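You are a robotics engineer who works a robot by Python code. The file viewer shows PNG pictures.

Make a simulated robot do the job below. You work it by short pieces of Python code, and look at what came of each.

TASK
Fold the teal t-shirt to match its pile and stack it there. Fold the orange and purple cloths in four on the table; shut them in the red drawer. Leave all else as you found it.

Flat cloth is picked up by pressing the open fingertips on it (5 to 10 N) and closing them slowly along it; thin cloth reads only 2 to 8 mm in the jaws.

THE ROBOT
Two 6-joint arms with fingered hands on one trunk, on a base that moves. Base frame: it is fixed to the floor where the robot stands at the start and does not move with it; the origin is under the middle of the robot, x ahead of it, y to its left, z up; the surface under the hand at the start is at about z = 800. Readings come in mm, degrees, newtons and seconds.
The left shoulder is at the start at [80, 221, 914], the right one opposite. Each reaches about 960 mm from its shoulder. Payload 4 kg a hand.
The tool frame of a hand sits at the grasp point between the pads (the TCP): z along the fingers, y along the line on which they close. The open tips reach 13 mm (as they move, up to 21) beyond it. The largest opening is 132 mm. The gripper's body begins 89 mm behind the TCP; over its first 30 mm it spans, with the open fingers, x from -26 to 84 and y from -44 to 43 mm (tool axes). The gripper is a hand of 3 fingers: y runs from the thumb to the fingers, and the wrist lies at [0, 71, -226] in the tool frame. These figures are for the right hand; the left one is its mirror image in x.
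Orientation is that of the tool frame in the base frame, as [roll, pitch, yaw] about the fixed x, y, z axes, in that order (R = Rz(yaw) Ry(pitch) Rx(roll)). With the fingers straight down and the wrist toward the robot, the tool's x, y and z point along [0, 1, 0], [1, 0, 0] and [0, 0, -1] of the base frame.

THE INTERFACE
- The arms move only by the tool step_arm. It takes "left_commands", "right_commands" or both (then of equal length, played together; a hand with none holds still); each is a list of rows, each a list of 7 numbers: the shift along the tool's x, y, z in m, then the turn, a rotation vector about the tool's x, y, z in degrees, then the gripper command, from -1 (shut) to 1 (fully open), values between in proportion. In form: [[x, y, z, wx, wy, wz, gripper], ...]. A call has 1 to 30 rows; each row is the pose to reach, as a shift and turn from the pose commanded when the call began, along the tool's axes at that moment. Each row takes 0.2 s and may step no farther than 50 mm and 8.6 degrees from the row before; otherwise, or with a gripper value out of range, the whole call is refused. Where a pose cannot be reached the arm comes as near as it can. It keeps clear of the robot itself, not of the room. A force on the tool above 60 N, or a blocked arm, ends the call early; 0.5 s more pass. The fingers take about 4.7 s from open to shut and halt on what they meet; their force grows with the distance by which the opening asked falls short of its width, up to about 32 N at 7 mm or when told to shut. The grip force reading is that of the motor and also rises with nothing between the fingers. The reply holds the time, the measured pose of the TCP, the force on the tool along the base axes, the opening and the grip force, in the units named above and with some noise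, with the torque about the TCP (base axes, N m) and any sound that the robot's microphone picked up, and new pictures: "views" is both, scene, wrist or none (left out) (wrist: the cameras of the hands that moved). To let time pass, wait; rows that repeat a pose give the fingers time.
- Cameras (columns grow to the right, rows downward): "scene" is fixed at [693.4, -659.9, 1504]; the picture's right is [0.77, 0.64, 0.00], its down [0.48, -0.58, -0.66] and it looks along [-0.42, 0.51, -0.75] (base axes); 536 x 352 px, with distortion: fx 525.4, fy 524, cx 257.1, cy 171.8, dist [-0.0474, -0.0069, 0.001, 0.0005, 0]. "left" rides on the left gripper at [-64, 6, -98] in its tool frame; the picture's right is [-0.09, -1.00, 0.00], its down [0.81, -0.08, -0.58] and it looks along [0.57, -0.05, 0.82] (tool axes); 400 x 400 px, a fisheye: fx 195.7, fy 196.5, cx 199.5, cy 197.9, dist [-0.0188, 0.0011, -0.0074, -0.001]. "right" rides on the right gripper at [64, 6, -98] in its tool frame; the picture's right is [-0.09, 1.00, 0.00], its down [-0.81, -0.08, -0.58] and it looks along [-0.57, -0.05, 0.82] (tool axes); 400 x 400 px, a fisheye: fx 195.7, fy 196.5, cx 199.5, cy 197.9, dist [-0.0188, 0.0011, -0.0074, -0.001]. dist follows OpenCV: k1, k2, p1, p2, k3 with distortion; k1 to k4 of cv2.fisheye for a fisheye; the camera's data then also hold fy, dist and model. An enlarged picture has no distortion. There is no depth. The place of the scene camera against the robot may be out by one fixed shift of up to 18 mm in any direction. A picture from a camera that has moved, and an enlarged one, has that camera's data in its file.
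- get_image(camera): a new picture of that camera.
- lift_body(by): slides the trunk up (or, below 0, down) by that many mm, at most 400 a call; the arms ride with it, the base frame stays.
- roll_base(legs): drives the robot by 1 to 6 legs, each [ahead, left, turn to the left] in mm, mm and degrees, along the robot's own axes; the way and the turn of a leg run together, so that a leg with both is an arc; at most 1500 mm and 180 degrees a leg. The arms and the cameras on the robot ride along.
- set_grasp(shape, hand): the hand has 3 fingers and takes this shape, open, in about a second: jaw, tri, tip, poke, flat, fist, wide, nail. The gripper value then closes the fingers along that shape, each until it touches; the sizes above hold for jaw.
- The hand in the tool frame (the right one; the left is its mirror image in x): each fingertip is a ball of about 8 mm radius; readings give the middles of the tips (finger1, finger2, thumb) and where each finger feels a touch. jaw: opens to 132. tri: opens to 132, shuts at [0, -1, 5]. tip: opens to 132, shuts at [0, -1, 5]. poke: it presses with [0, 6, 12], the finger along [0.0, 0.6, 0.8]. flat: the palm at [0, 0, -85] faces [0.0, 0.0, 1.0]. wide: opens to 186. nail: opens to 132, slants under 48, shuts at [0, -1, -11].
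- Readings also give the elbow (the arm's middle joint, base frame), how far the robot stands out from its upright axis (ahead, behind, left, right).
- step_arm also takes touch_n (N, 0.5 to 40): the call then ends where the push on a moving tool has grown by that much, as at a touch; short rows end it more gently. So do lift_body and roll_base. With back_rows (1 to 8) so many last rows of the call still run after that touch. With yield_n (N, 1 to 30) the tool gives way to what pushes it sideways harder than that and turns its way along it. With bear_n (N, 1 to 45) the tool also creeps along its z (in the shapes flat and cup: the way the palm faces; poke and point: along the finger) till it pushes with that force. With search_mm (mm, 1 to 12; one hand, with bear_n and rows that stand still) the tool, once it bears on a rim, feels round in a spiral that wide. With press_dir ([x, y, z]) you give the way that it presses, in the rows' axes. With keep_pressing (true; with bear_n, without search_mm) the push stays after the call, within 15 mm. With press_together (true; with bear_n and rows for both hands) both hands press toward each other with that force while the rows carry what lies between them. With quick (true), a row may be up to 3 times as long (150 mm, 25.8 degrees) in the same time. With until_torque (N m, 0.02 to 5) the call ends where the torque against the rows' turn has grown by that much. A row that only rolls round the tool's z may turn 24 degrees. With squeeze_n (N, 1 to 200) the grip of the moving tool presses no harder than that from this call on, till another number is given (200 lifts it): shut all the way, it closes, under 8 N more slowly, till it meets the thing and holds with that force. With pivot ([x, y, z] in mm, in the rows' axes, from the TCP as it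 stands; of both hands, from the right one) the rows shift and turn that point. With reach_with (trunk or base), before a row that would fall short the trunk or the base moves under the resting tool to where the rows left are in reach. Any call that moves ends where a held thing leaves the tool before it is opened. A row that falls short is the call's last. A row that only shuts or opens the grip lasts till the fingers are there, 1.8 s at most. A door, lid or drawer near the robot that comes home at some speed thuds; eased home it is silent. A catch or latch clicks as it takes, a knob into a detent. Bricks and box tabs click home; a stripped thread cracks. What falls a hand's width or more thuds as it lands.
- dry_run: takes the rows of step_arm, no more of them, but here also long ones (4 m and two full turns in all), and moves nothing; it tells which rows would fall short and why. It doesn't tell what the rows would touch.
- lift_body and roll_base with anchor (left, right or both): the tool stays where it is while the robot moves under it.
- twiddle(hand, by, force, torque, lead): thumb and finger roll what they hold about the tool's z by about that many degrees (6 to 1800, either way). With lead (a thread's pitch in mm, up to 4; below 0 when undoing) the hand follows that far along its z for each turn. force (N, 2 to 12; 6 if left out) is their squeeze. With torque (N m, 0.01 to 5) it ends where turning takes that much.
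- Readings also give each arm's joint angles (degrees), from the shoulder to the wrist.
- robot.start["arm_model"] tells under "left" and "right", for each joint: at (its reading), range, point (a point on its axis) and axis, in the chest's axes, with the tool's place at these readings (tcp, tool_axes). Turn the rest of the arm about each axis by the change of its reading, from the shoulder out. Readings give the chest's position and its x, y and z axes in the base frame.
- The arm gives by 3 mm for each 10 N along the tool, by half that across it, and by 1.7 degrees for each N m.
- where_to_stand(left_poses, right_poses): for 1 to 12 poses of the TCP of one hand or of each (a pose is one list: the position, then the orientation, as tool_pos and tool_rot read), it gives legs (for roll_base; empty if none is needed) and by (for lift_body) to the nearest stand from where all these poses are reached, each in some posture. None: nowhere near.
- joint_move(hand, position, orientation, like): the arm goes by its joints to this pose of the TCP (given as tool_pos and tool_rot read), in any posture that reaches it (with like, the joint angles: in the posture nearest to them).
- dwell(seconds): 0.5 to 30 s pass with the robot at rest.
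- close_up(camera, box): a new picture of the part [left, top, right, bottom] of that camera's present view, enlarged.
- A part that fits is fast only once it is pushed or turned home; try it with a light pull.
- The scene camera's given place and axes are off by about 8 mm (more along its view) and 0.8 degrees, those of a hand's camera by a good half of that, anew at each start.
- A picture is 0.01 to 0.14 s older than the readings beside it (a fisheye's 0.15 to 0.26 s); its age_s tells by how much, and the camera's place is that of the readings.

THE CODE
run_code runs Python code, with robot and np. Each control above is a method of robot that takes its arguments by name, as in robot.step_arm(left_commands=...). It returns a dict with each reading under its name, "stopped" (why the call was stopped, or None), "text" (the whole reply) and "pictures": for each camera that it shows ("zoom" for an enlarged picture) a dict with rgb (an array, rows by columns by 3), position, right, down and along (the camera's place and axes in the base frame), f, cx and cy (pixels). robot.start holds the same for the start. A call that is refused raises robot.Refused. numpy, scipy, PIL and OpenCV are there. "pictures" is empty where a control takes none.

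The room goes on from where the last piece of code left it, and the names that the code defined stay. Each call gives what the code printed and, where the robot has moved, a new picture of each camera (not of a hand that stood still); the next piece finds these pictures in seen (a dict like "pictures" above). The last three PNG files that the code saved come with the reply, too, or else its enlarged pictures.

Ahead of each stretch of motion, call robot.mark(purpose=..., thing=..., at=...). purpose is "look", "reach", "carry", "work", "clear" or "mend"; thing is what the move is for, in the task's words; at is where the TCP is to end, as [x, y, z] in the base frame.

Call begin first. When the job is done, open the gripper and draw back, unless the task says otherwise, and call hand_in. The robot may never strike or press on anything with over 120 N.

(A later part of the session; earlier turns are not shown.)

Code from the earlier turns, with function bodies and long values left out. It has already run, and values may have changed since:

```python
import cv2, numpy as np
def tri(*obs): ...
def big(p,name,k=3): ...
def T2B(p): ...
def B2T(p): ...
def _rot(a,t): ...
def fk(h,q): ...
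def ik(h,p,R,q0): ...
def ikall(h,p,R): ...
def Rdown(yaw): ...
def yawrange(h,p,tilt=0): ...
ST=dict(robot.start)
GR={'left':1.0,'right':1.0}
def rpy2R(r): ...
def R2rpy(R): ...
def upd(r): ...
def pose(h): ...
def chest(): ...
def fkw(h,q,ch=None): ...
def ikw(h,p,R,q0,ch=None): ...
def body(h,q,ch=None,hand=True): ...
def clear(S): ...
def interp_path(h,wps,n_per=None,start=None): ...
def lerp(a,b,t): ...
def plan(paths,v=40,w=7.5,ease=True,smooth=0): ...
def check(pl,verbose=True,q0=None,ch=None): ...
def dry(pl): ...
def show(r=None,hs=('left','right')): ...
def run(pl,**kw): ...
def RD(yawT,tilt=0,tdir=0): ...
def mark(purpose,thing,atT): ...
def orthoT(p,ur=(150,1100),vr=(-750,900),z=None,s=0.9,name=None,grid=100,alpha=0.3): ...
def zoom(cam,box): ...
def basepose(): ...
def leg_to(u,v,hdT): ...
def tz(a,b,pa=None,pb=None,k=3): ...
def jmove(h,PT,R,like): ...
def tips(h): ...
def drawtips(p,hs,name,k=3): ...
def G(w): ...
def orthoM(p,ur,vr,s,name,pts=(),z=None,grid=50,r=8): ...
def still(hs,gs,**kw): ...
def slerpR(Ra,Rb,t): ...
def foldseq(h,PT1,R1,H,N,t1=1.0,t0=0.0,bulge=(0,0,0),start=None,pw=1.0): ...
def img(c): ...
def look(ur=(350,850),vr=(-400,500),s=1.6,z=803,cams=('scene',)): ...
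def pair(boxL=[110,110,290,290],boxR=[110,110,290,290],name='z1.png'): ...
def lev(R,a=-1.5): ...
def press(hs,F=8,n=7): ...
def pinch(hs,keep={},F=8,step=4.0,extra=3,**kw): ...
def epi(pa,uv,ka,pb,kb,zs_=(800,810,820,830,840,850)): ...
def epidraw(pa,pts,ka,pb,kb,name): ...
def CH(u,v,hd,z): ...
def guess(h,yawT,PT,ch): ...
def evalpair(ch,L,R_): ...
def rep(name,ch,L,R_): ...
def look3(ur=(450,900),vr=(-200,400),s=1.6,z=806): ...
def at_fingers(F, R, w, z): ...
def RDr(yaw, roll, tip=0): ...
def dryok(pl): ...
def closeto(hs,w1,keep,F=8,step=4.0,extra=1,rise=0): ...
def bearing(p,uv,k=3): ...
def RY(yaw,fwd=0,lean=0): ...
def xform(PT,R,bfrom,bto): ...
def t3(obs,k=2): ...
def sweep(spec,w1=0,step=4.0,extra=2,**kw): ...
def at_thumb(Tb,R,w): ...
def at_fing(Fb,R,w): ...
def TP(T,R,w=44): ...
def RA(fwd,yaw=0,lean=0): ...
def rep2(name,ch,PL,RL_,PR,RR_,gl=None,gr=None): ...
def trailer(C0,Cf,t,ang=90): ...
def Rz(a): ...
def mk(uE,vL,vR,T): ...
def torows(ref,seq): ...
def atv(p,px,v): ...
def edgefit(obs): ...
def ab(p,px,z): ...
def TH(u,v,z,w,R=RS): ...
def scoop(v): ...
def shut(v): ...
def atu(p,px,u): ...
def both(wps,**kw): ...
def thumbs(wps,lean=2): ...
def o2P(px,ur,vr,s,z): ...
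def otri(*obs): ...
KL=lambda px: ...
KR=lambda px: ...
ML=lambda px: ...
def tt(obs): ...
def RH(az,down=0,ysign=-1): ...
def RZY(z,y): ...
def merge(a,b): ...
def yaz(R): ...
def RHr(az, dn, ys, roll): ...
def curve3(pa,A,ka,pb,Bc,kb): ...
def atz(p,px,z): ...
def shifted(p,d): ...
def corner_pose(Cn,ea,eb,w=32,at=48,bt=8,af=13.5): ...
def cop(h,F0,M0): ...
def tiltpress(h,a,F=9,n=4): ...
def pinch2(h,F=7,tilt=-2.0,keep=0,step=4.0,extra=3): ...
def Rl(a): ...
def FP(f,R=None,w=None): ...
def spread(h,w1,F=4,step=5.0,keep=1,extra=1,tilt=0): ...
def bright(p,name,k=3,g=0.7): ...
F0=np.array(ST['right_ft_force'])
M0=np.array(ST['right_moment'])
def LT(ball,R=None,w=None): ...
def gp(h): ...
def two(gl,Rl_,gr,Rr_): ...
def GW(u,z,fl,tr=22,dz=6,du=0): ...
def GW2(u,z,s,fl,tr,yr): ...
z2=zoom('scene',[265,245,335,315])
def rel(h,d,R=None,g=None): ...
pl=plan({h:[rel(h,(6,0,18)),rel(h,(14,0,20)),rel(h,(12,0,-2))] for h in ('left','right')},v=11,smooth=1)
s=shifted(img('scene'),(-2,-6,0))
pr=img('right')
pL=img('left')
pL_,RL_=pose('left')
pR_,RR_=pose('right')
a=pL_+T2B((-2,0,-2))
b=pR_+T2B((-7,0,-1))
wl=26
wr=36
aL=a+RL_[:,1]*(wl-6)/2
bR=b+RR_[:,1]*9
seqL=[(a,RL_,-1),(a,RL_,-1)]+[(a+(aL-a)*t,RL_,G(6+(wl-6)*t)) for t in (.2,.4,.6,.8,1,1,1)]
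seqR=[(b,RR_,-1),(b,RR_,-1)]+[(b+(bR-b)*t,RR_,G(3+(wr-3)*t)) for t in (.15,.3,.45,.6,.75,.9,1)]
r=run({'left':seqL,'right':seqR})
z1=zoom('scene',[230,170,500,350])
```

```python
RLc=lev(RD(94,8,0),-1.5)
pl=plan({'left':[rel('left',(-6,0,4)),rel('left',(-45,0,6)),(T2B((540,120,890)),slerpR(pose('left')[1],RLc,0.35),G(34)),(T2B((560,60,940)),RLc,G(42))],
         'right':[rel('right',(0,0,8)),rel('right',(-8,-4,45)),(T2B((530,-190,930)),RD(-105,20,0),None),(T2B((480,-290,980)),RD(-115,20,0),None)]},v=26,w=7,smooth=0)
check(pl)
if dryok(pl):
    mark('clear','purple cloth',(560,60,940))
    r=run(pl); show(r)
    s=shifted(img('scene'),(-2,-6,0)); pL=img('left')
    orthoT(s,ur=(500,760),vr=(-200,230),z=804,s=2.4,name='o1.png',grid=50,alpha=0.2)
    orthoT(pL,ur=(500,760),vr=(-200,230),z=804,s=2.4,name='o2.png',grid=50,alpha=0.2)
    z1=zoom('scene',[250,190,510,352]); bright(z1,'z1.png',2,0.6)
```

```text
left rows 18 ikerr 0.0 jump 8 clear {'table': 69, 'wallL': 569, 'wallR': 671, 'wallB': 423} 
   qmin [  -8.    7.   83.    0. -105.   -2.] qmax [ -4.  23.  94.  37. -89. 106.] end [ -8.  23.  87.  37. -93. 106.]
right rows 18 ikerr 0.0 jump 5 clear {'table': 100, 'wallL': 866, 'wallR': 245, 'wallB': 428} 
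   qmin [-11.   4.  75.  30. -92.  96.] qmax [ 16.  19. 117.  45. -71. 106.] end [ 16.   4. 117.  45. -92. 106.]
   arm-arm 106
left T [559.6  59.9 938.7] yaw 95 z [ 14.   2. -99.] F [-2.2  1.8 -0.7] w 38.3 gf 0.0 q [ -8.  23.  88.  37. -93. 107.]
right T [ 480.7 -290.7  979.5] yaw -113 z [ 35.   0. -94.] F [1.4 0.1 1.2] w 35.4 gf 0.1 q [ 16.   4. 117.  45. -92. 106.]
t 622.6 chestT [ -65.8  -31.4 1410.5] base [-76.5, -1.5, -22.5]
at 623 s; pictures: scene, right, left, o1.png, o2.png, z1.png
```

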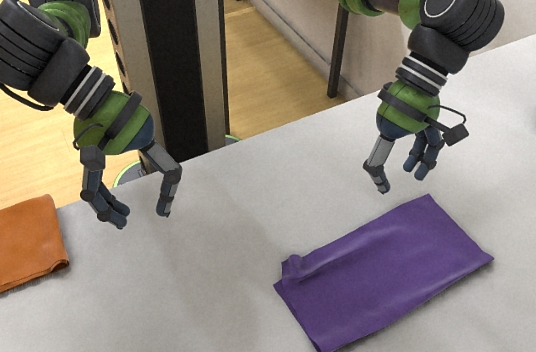

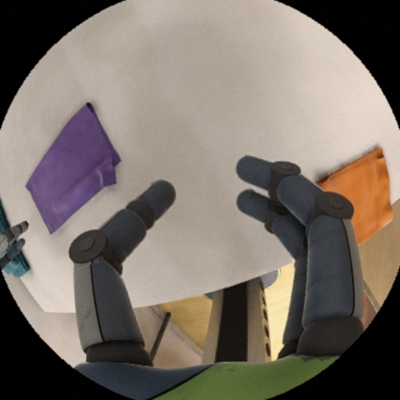

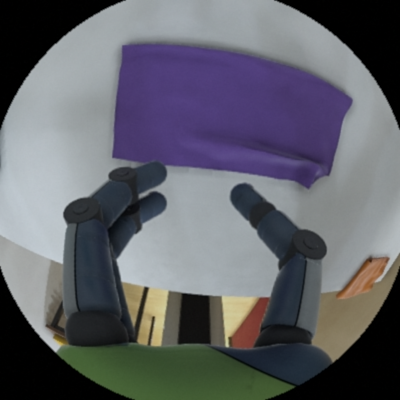

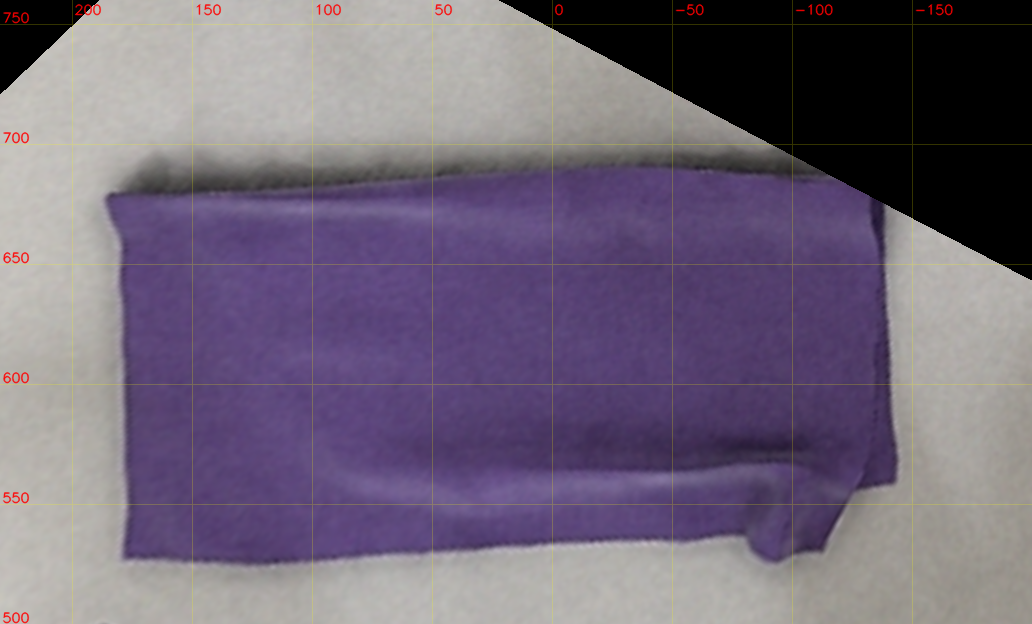

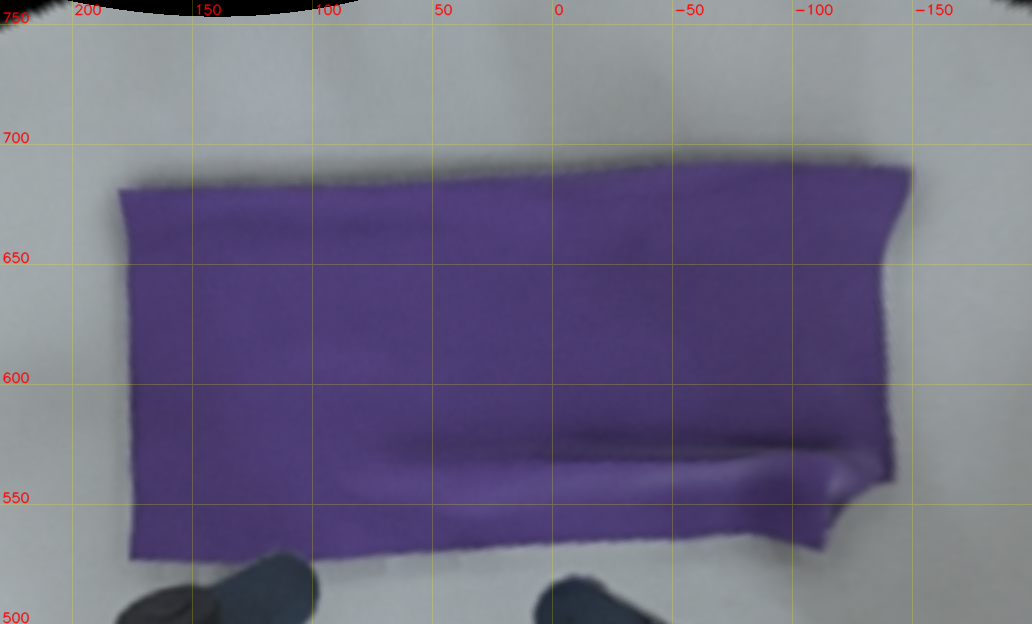

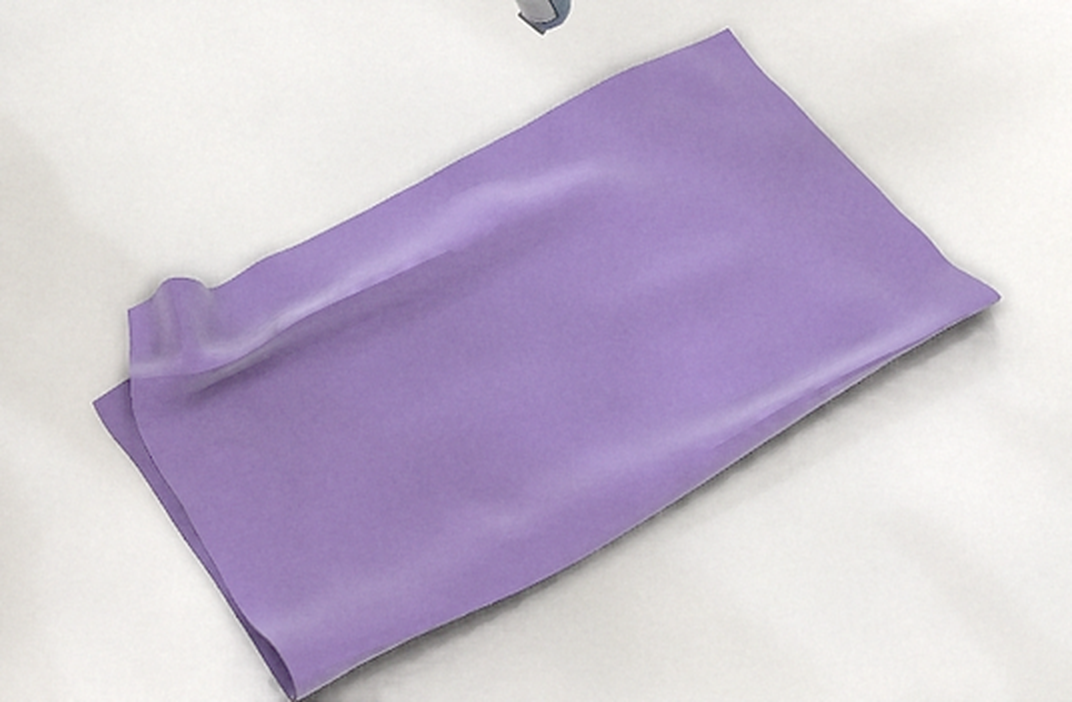

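```python
qR=np.array(ST['right_joint angles']); qL=np.array(ST['left_joint angles'])
RLc=lev(RD(92,0,0),-1.5); RRa=lev(RD(-100,15,0),5)
for nm,ch in (('now',chest()),('low',CH(-65,-31,0,1340)),('fwd',CH(0,-130,0,1410))):
    rep2(nm,ch,(616,18,818),RLc,(548,-95,820),RRa,qL,qR)
    rep2(nm,ch,(616,18,1000),RLc,(548,-95,820),RRa,qL,qR)
z1=zoom('scene',[268,245,328,305]); bright(z1,'z1.png',2,0.6)
z2=zoom('left',[280,140,345,200]); bright(z2,'z2.png',2,0.6)
z3=zoom('right',[85,140,135,195]); bright(z3,'z3.png',2,0.6)
```

```text
now err 0 0 aa 41 tab 89 wL 591 wR 363 wB 352 qL [-10.  45.  29.  40. -70.  89.] qR [ -8.  14.  78.  44. -68.  94.]
now err 0 0 aa 52 tab 89 wL 591 wR 363 wB 352 qL [-10.  41.  67.  38. -97. 111.] qR [ -8.  14.  78.  44. -68.  94.]
low err 0 0 aa 41 tab 89 wL 591 wR 363 wB 352 qL [-10.  39.  52.  38. -83. 100.] qR [ -8.  14.  89.  42. -76. 102.]
low err 0 0 aa 52 tab 89 wL 591 wR 363 wB 352 qL [ -10.   45.   73.   39. -104.  117.] qR [ -8.  14.  89.  42. -76. 102.]
fwd err 0 0 aa 41 tab 89 wL 665 wR 271 wB 352 qL [ -1.  25.  64.  38. -88.  92.] qR [-23.   8.  86.  38. -60. 107.]
fwd err 0 0 aa 52 tab 89 wL 666 wR 271 wB 352 qL [  -1.   29.   88.   41. -110.  110.] qR [-23.   8.  86.  38. -60. 107.]
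at 623 s; pictures: z1.png, z2.png, z3.png
```

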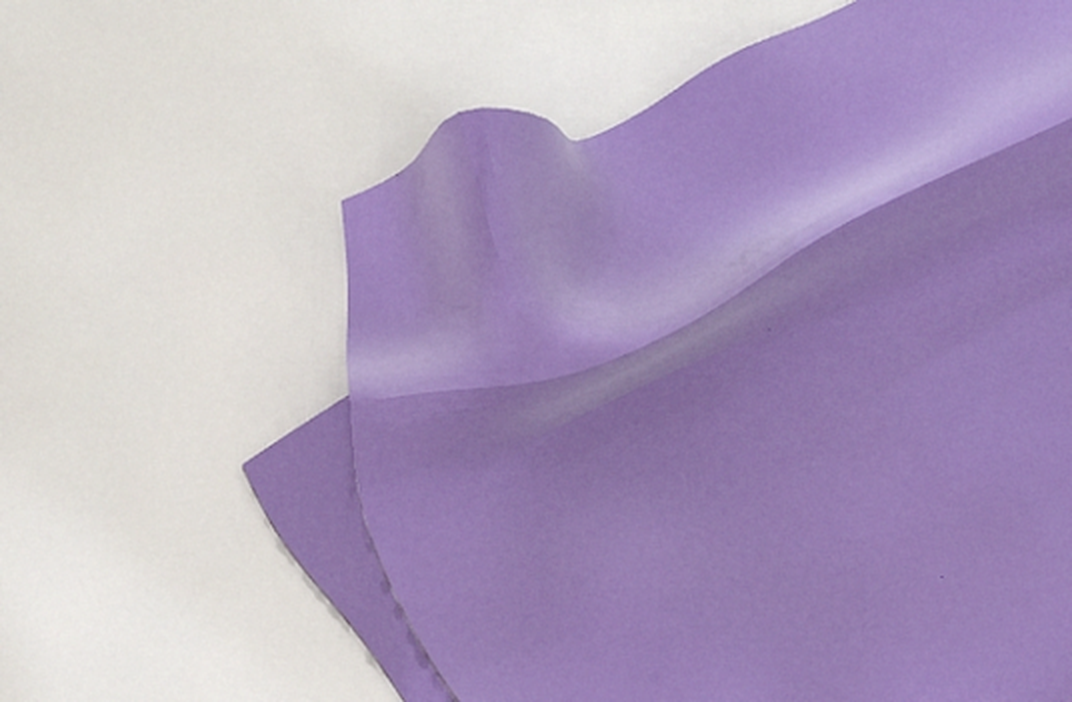

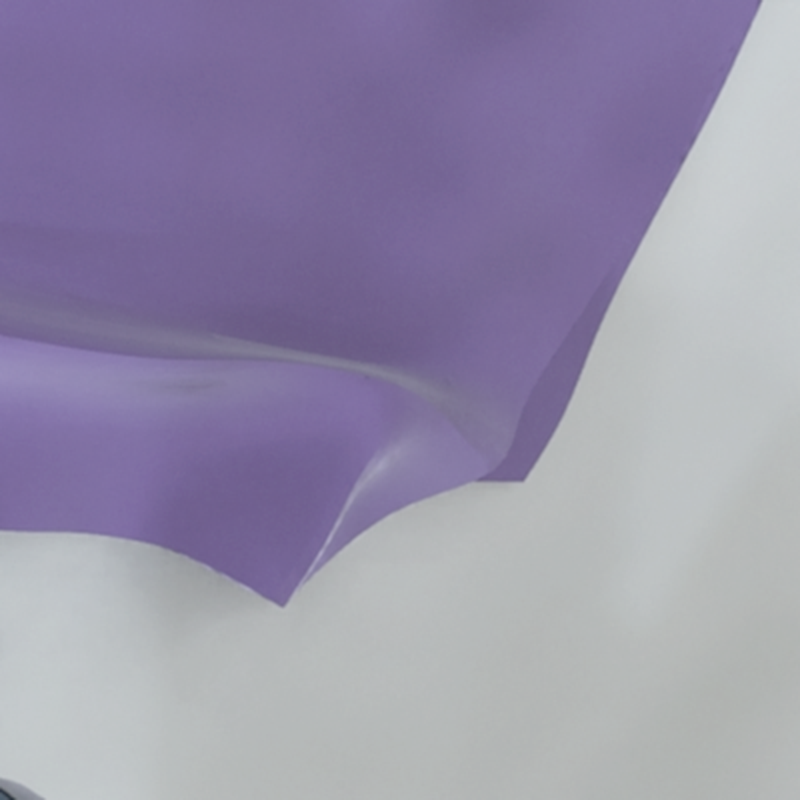

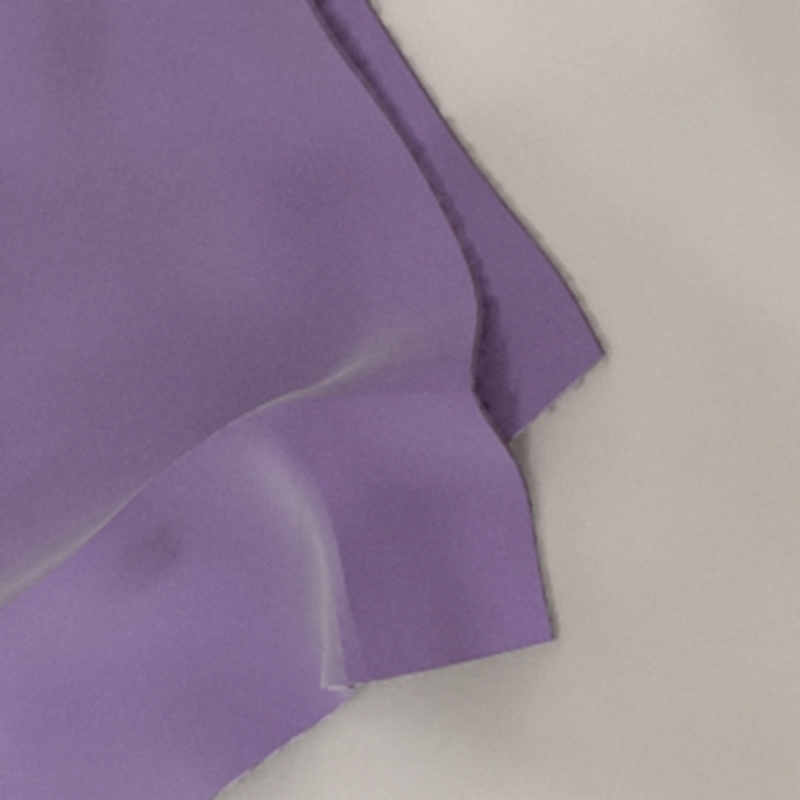

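```python
z1s=shifted(z1,(-2,-6,0))
print('A',tt([(z1s,(343,201),2),(z3,(553,638),2)]),tt([(z1s,(343,201),2),(z2,(284,606),2),(z3,(553,638),2)]))
print('D',tt([(z1s,(243,466),2),(z3,(605,354),2),(z2,(524,481),2)]))
print('ridge',tt([(z1s,(485,108),2),(z3,(330,687),2),(z2,(284,606),2)]),tt([(z3,(330,687),2),(z2,(284,606),2)]))
curve3(z3,[(540,560),(520,475),(475,395),(478,300),(445,210)],2,z2,[(284,606),(340,550),(400,510),(470,483),(505,455),(530,390),(575,320),(615,260)],2)
```

```text
A (array([ 529., -111.,  801.]), array([0.5, 0.5])) (array([ 530., -113.,  804.]), array([1.6, 0.9, 1.2]))
D (array([ 558., -143.,  803.]), array([1.2, 1.1, 0.7]))
ridge (array([537., -96., 826.]), array([1.9, 1.8, 0.8])) (array([536., -96., 827.]), array([0.9, 0.9]))
(540, 560) [ 538. -118.  804.] [0. 0.] [327. 563.]
(520, 475) [ 549. -124.  805.] [0. 0.] [394. 514.]
(475, 395) [ 560. -129.  812.] [0. 0.] [479. 475.]
(478, 300) [ 571. -134.  807.] [0.1 0.1] [523. 409.]
(445, 210) [ 583. -136.  806.] [0.1 0.1] [565. 336.]
at 623 s; pictures: none, as the robot has not moved
```

```python
mark('reach','purple cloth, middle of the strip',(616,18,820))
r=upd(robot.lift_body(by=-60))
wc=36; wa=22
ftR=np.array([[12.5,wa/2+8.5,4.7],[-12.2,wa/2+8.3,4.5],[0,-wa/2-9,4]])
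def RF2(ball,R=RRa): return (T2B(ball)-R@ftR[1],R,G(wa))
print(B2T(ftR@RRa.T+RF2((542,-117,810.5))[0]))
pl=plan({'left':[(T2B((605,26,860)),RLc,G(wc)),(T2B((616,18,835)),RLc,G(wc)),(T2B((616,18,820)),RLc,G(wc))],
         'right':[RF2((530,-140,880)),RF2((544,-106,852)),RF2((544,-105,838))]},v=26,w=7,smooth=1)
check(pl)
if dryok(pl):
    r=run(pl); show(r)
    F0=np.array(ST['left_ft_force']); M0=np.array(ST['left_moment'])
    r=press(['left'],8,6); print(cop('left',F0,M0),B2T(tips('left')),ST['left_touch'])
    bright(img('left'),'l.png',2,0.6); bright(img('right'),'r.png',2,0.6)
```

```text
[[ 565.5 -121.5  816.6]
 [ 542.  -117.   810.5]
 [ 559.1  -80.6  819.2]]
left rows 11 ikerr 0.0 jump 5 clear {'table': 94, 'wallL': 586, 'wallR': 629, 'wallB': 352} 
   qmin [-10.  24.  49.  37. -92.  99.] qmax [ -8.  40.  86.  38. -82. 106.] end [-10.  40.  49.  38. -82.  99.]
right rows 11 ikerr 0.0 jump 4 clear {'table': 117, 'wallL': 871, 'wallR': 256, 'wallB': 443} 
   qmin [ -9.   4.  90.  41. -91. 104.] qmax [ 14.  16. 116.  44. -77. 107.] end [ -9.  16.  90.  41. -77. 104.]
   arm-arm 19
left T [614.9  18.  818.4] yaw 92 z [  -0.    3. -100.] F [-2.2  2.1 -1.1] w 34.5 gf 0.1 q [-10.  40.  50.  38. -82. 100.]
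right T [556.9 -88.2 847.1] yaw -99 z [ 27.   8. -96.] F [ 1.5 -0.2  1.3] w 22.0 gf 0.0 q [ -9.  16.  90.  41. -78. 104.]
t 626.7 chestT [ -65.   -31.1 1350.6] base [-76.5, -1.5, -22.5]
Traceback (most recent call last):
  File "code298", line 13, in <module>
    r=press(['left'],8,6); print(cop('left',F0,M0),B2T(tips('left')),ST['left_touch'])
                                                                     ~~^^^^^^^^^^^^^^
KeyError: 'left_touch'
at 628 s; pictures: scene, right, left
```

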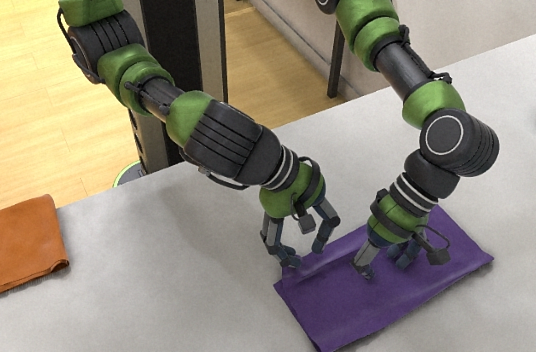

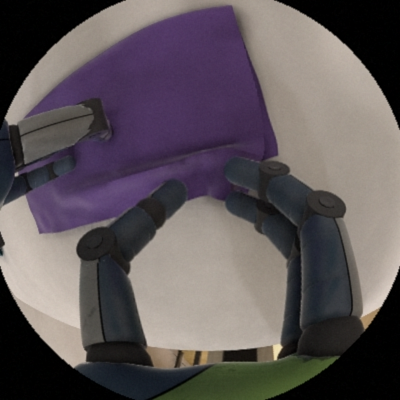

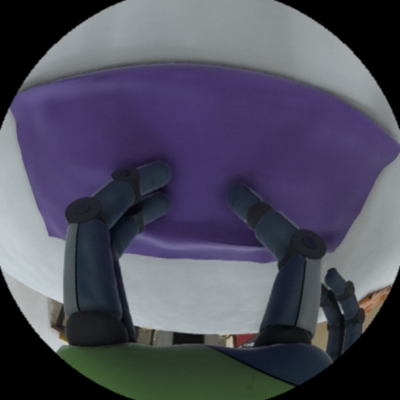

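```python
print(cop('left',F0,M0),B2T(tips('left')))
RRb=lev(RD(-100,18,0),16)
print(B2T(ftR@RRb.T+RF2((542,-117,810.5),RRb)[0]))
pl=plan({'right':[RF2((543,-108,826),RRb),RF2((542,-113,815),RRb),RF2((541.5,-117,810),RRb)]},v=7,w=6)
check(pl)
if dryok(pl):
    mark('mend','purple cloth, crimped corner',(552,-112,820))
    Fr=np.array(ST['right_ft_force'])
    r=run(pl); show(r,('right',)); print(B2T(tips('right')))
    z3=zoom('right',[170,140,290,260]); bright(z3,'z3.png',2,0.6)
    z1=zoom('scene',[268,245,328,305]); bright(z1,'z1.png',2,0.6)
```

```text
[  9.    4.2 -29. ] [[627.   44.2 811.2]
 [603.6  43.7 810.9]
 [616.   -9.3 810.4]]
[[ 565.2 -121.4  817.8]
 [ 542.  -117.   810.5]
 [ 556.1  -82.1  827. ]]
right rows 6 ikerr 0.0 jump 7 clear {'table': 86, 'wallL': 876, 'wallR': 350, 'wallB': 446} 
   qmin [ -8.  12.  86.  44. -77.  89.] qmax [ -2.  15.  90.  56. -74. 102.] end [ -2.  12.  86.  56. -74.  89.]
right T [ 552.8 -102.5  823.7] yaw -94 z [ 34.  27. -90.] F [1.6 0.3 1.8] w 22.0 gf 0.1 q [ -2.  12.  87.  56. -74.  89.]
t 630.1 chestT [ -67.   -31.1 1350.7] base [-76.5, -1.5, -22.5]
[[ 565.7 -121.   816.5]
 [ 541.9 -117.6  809.5]
 [ 556.1  -81.9  827.2]]
at 630 s; pictures: scene, right, left, z3.png, z1.png
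```

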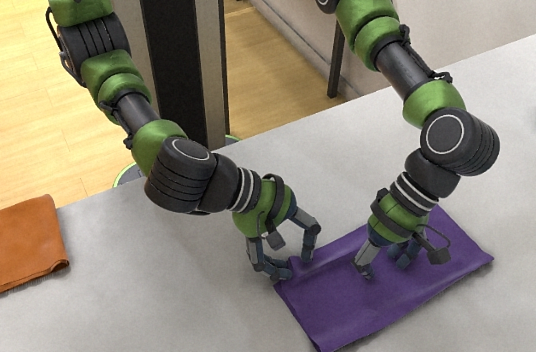

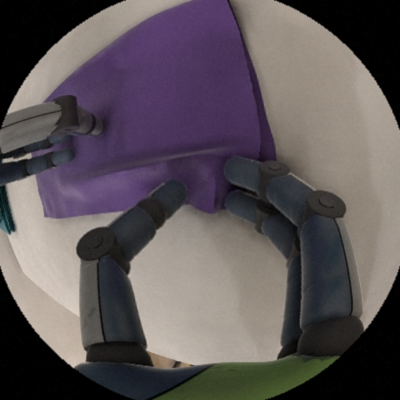

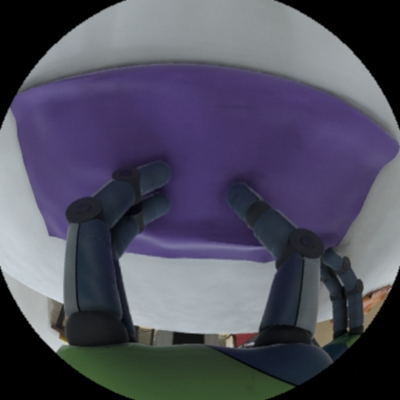

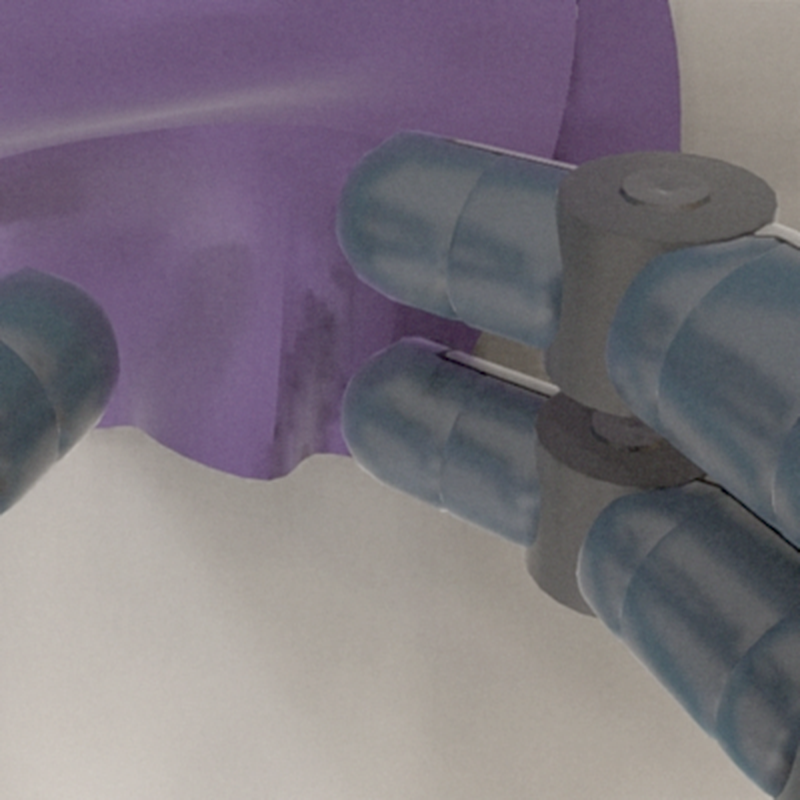

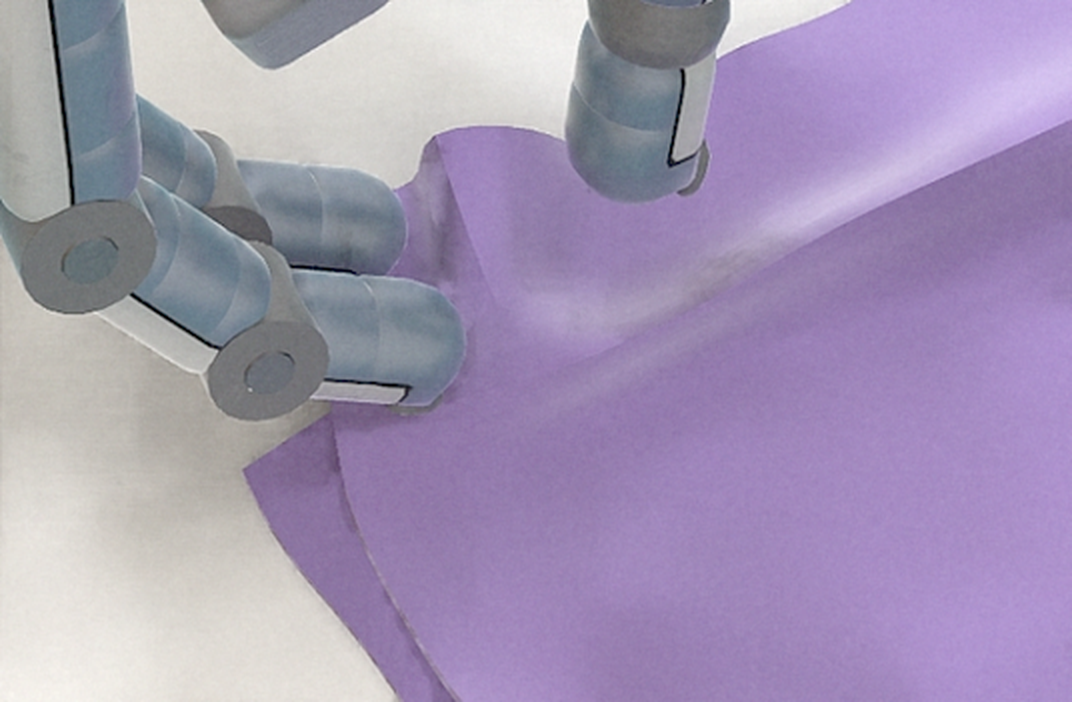

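```python
p,R=pose('right')
seq=[(p,R,G(wa))]*2+[(p+T2B((1*t,-21*t,0)),R,G(wa)) for t in (.2,.4,.6,.8,1,1)]
r=run({'right':seq},bear_n=2.5); show(r,('right',)); print(B2T(tips('right')))
z3=zoom('right',[150,120,290,260]); bright(z3,'z3.png',2,0.6)
z1=zoom('scene',[258,240,338,315]); bright(z1,'z1.png',2,0.6)
```

```text
right T [ 556.1 -122.5  822. ] yaw -94 z [ 34.  27. -90.] F [1.6 1.  5.5] w 21.8 gf 0.1 q [  0.  12.  86.  57. -76.  87.]
t 632.4 chestT [ -67.   -31.  1350.7] base [-76.5, -1.5, -22.5]
[[ 569.  -141.   814.8]
 [ 545.  -135.6  809.4]
 [ 559.4 -101.9  825.5]]
at 632 s; pictures: scene, right, z3.png, z1.png
```

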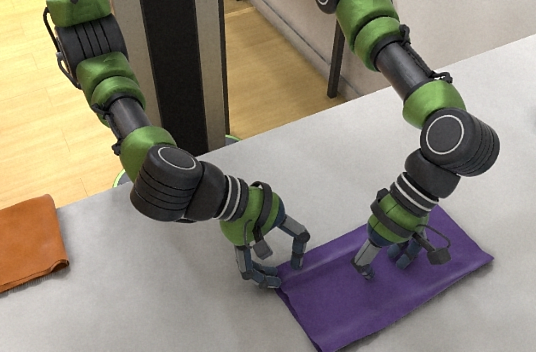

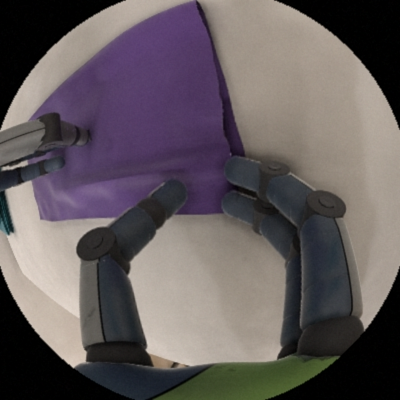

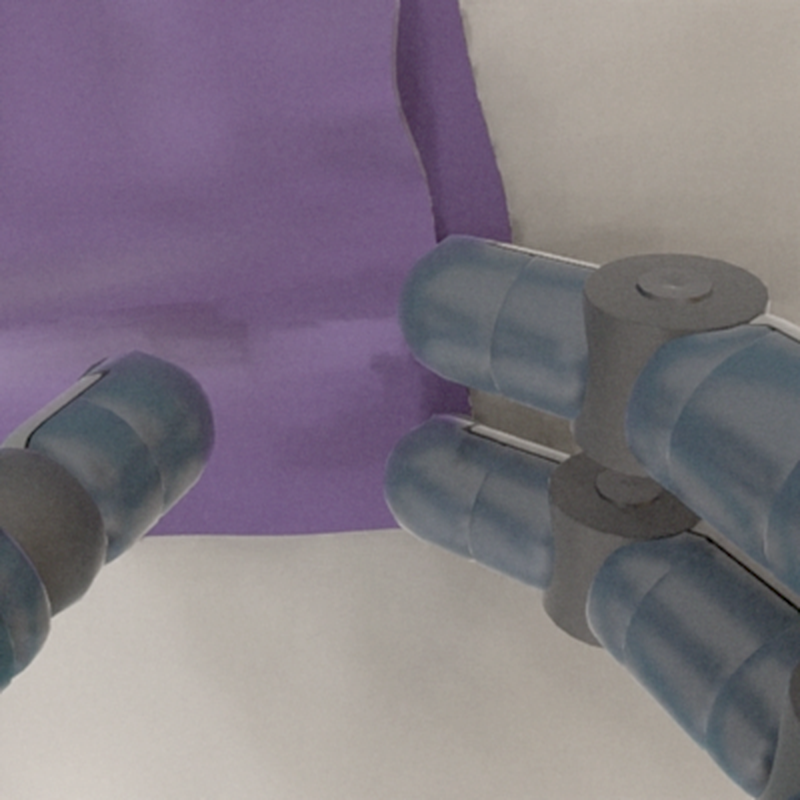

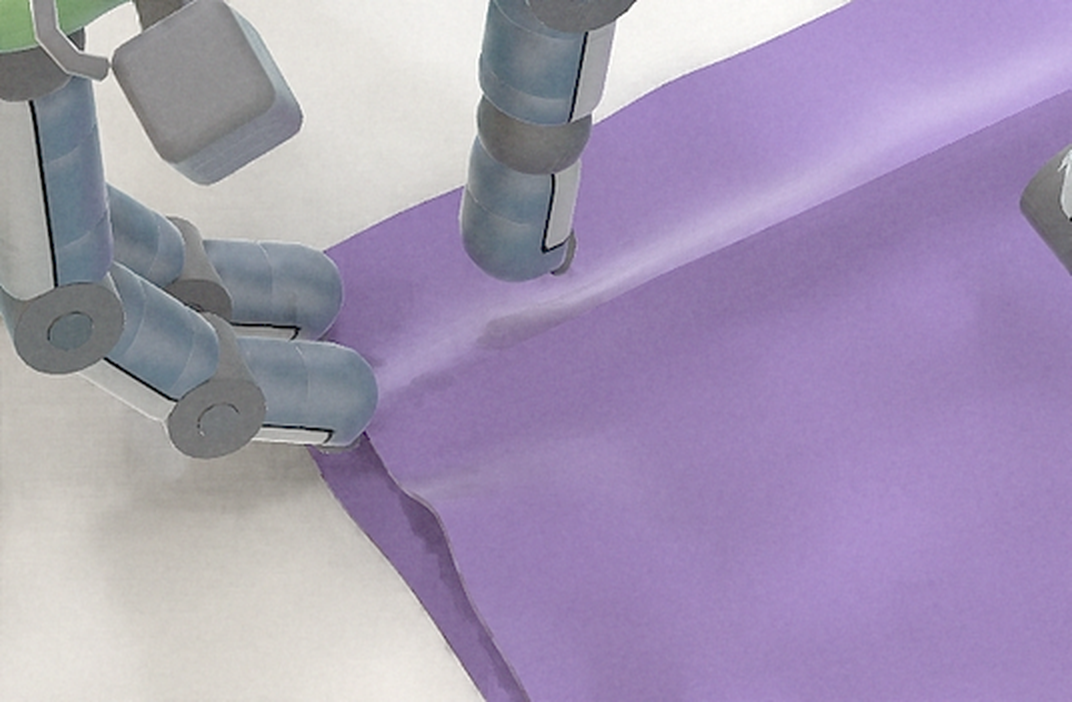

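```python
pl=plan({'right':[rel('right',(0,-2,12)),rel('right',(-10,-20,60)),(T2B((470,-300,960)),RD(-115,20,0),G(36))]},v=30,w=7,smooth=0)
mark('clear','purple cloth',(470,-300,960))
if dryok(pl): r=run(pl)
mark('work','purple cloth, pinch the middle',(616,18,815))
r=tiltpress('left',1.0,8); print(cop('left',F0,M0),B2T(tips('left')),ST.get('left_touch'))
s=shifted(img('scene'),(-2,-6,0))
orthoM(s,(500,760),(-200,230),2.4,'o1.png',pts=B2T(tips('left')),z=804,r=2)
```

```text
[  7.5   0.2 -33. ] [[626.9  43.5 811.6]
 [604.1  42.9 810.7]
 [616.8  -9.5 810.6]] None
at 636 s; pictures: scene, right, o1.png
```

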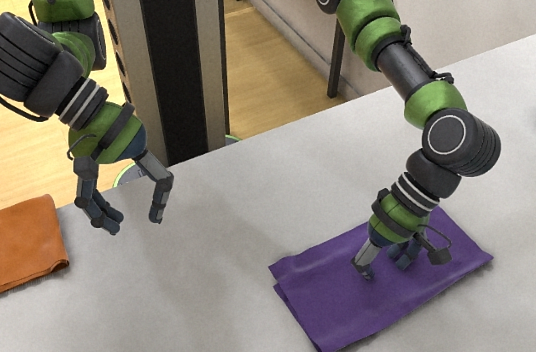

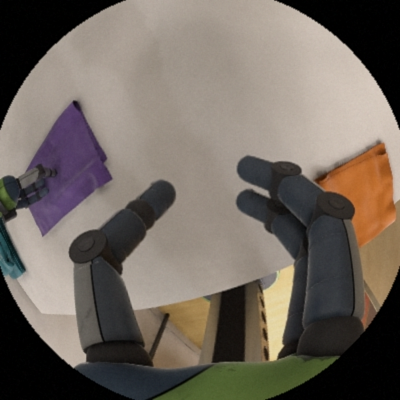

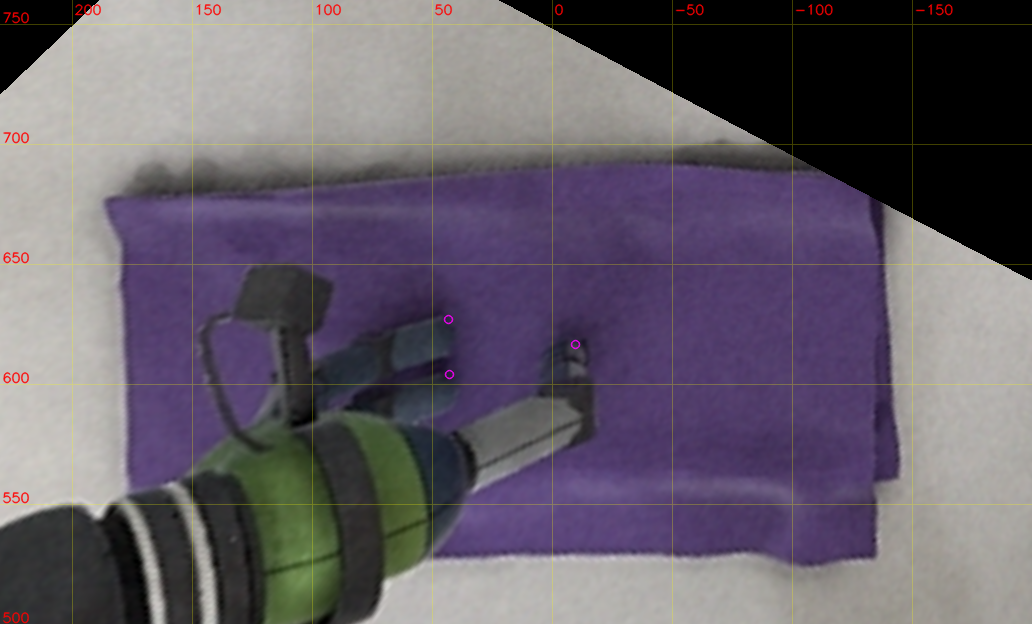

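```python
r=tiltpress('left',1.6,8); print(cop('left',F0,M0),B2T(tips('left')),ST.get('left_touch'), B2T(np.array(ST['left_ft_force'])-F0), pose('left')[1].T@(np.array(ST['left_moment'])-M0))
```

```text
[ 9.2 -2.  10. ] [[626.8  39.6 810. ]
 [603.2  38.8 810.5]
 [616.5  -2.2 811.6]] None [-1.2  1.5  9.2] [-0.1 -0.  -0. ]
at 638 s; pictures: scene, left
```

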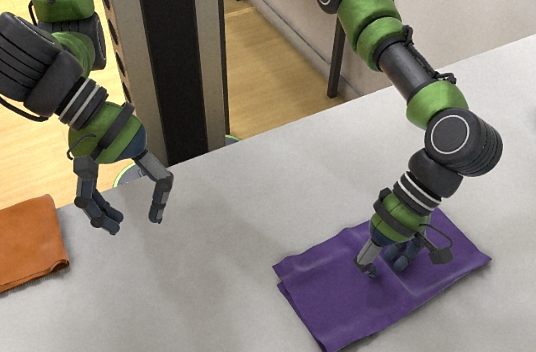

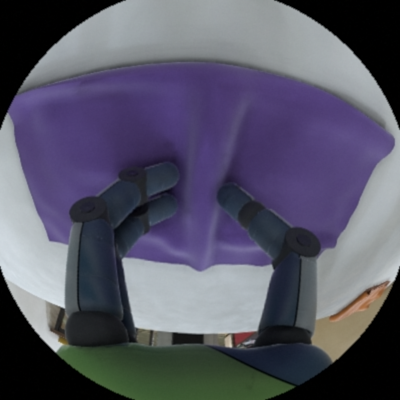

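```python
print(GR, ST['left_gripper_width'], ST['left_grasp_force']); print(r['text'][:900])
pL=img('left'); orthoM(pL,(500,760),(-200,230),2.4,'o2.png',pts=B2T(tips('left')),z=804,r=2)
z1=zoom('scene',[250,190,510,352]); bright(z1,'z1.png',2,0.6)
```

```text
{'left': -0.4545454545454546, 'right': -0.4545454545454546} 28.2 0.5
clock: 637.9
left_tool_pos: [574.0, -224.2, 814.5]
left_tool_rot: [-179.2, -0.1, 158.9]
left_ft_force: [-1.7, 4.6, 8.1]
left_mean force: [-0.98, 4.48, 7.0]
left_moment: [-0.44, -0.22, 0.1]
left_gripper_width: 28.2
left_grasp_force: 0.5
left_shape: jaw
left_fingertips: [[-11.6, 21.4, 4.2], [12.1, 21.4, 3.7], [0.1, -20.1, 3.2]]
left_joint angles: [-9.5, 39.8, 0.0, 48.7, 40.4, -81.6, 97.5]
left_elbow: [311.0, 28.0, 1087.0]
right_tool_pos: [315.2, -459.5, 958.5]
right_tool_rot: [-171.2, -18.0, -49.4]
right_ft_force: [0.8, -0.9, 0.9]
right_mean force: [0.87, -0.68, 0.97]
right_moment: [0.1, 0.15, 0.07]
right_gripper_width: 35.4
right_grasp_force: 0.1
right_shape: jaw
right_fingertips: [[12.0, 25.7, 5.3], [-12.2, 25.5, 5.3], [0.1, -27.0, 4.0]]
right_joint angles: [18.0, 5.7, 0.0, 122.2, 46.1, -97.7, 109.7]
right_elbow: [-31.0, -285.0, 981.0]
left joints allow a turn about the tool's z of: [30.
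at 638 s; pictures: o2.png, z1.png
```

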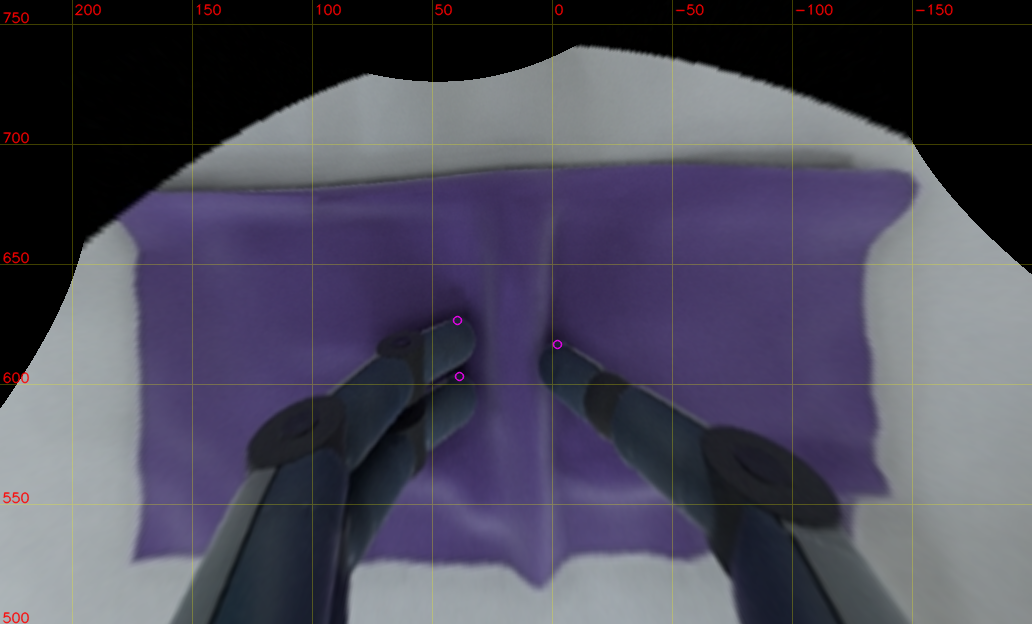

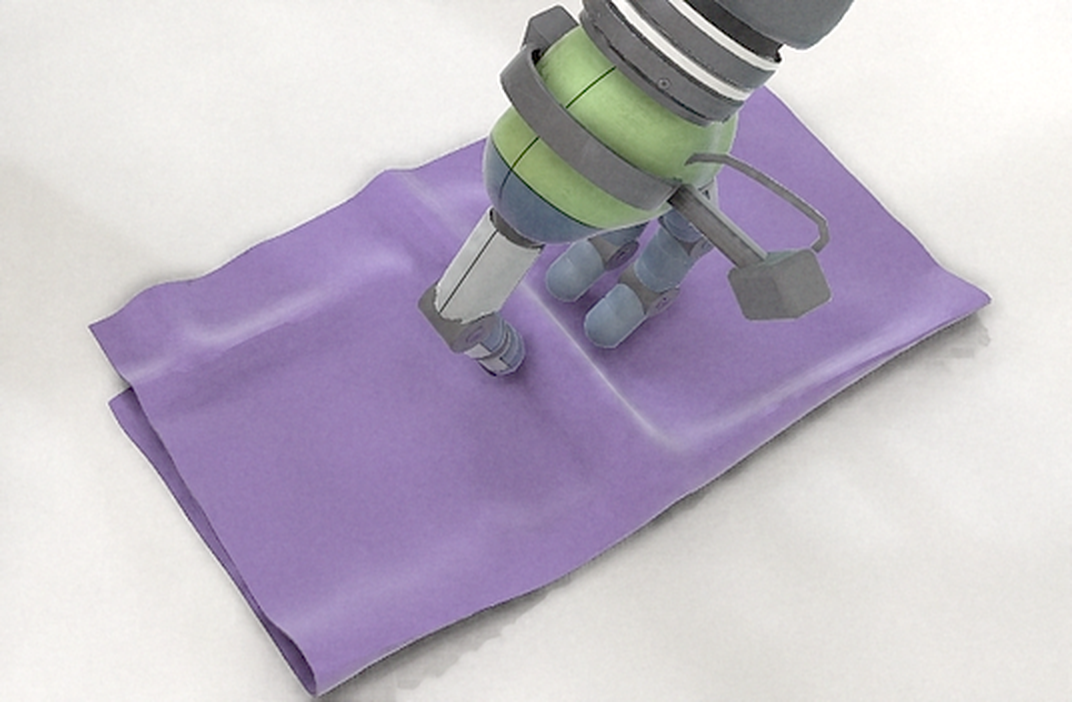

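```python
r=pinch2('left',F=8,tilt=-2.5); show(r,('left',)); print(cop('left',F0,M0))
pL=img('left'); orthoM(pL,(500,760),(-200,230),2.4,'o2.png',pts=B2T(tips('left')),z=804,r=2)
s=shifted(img('scene'),(-2,-6,0)); orthoM(s,(500,760),(-200,230),2.4,'o1.png',pts=B2T(tips('left')),z=804,r=2)
z1=zoom('scene',[250,190,510,352]); bright(z1,'z1.png',2,0.6)
```

```text
left T [616.1  17.5 811.9] yaw 92 z [  -0.    2. -100.] F [-2.6  1.1  6.4] w 15.0 gf 31.8 q [-10.  40.  48.  38. -81.  98.]
t 640.6 chestT [ -66.5  -31.8 1350.6] base [-76.5, -1.5, -22.6]
[ 7.5 -7.5 10. ]
at 641 s; pictures: scene, left, o2.png, o1.png, z1.png
```

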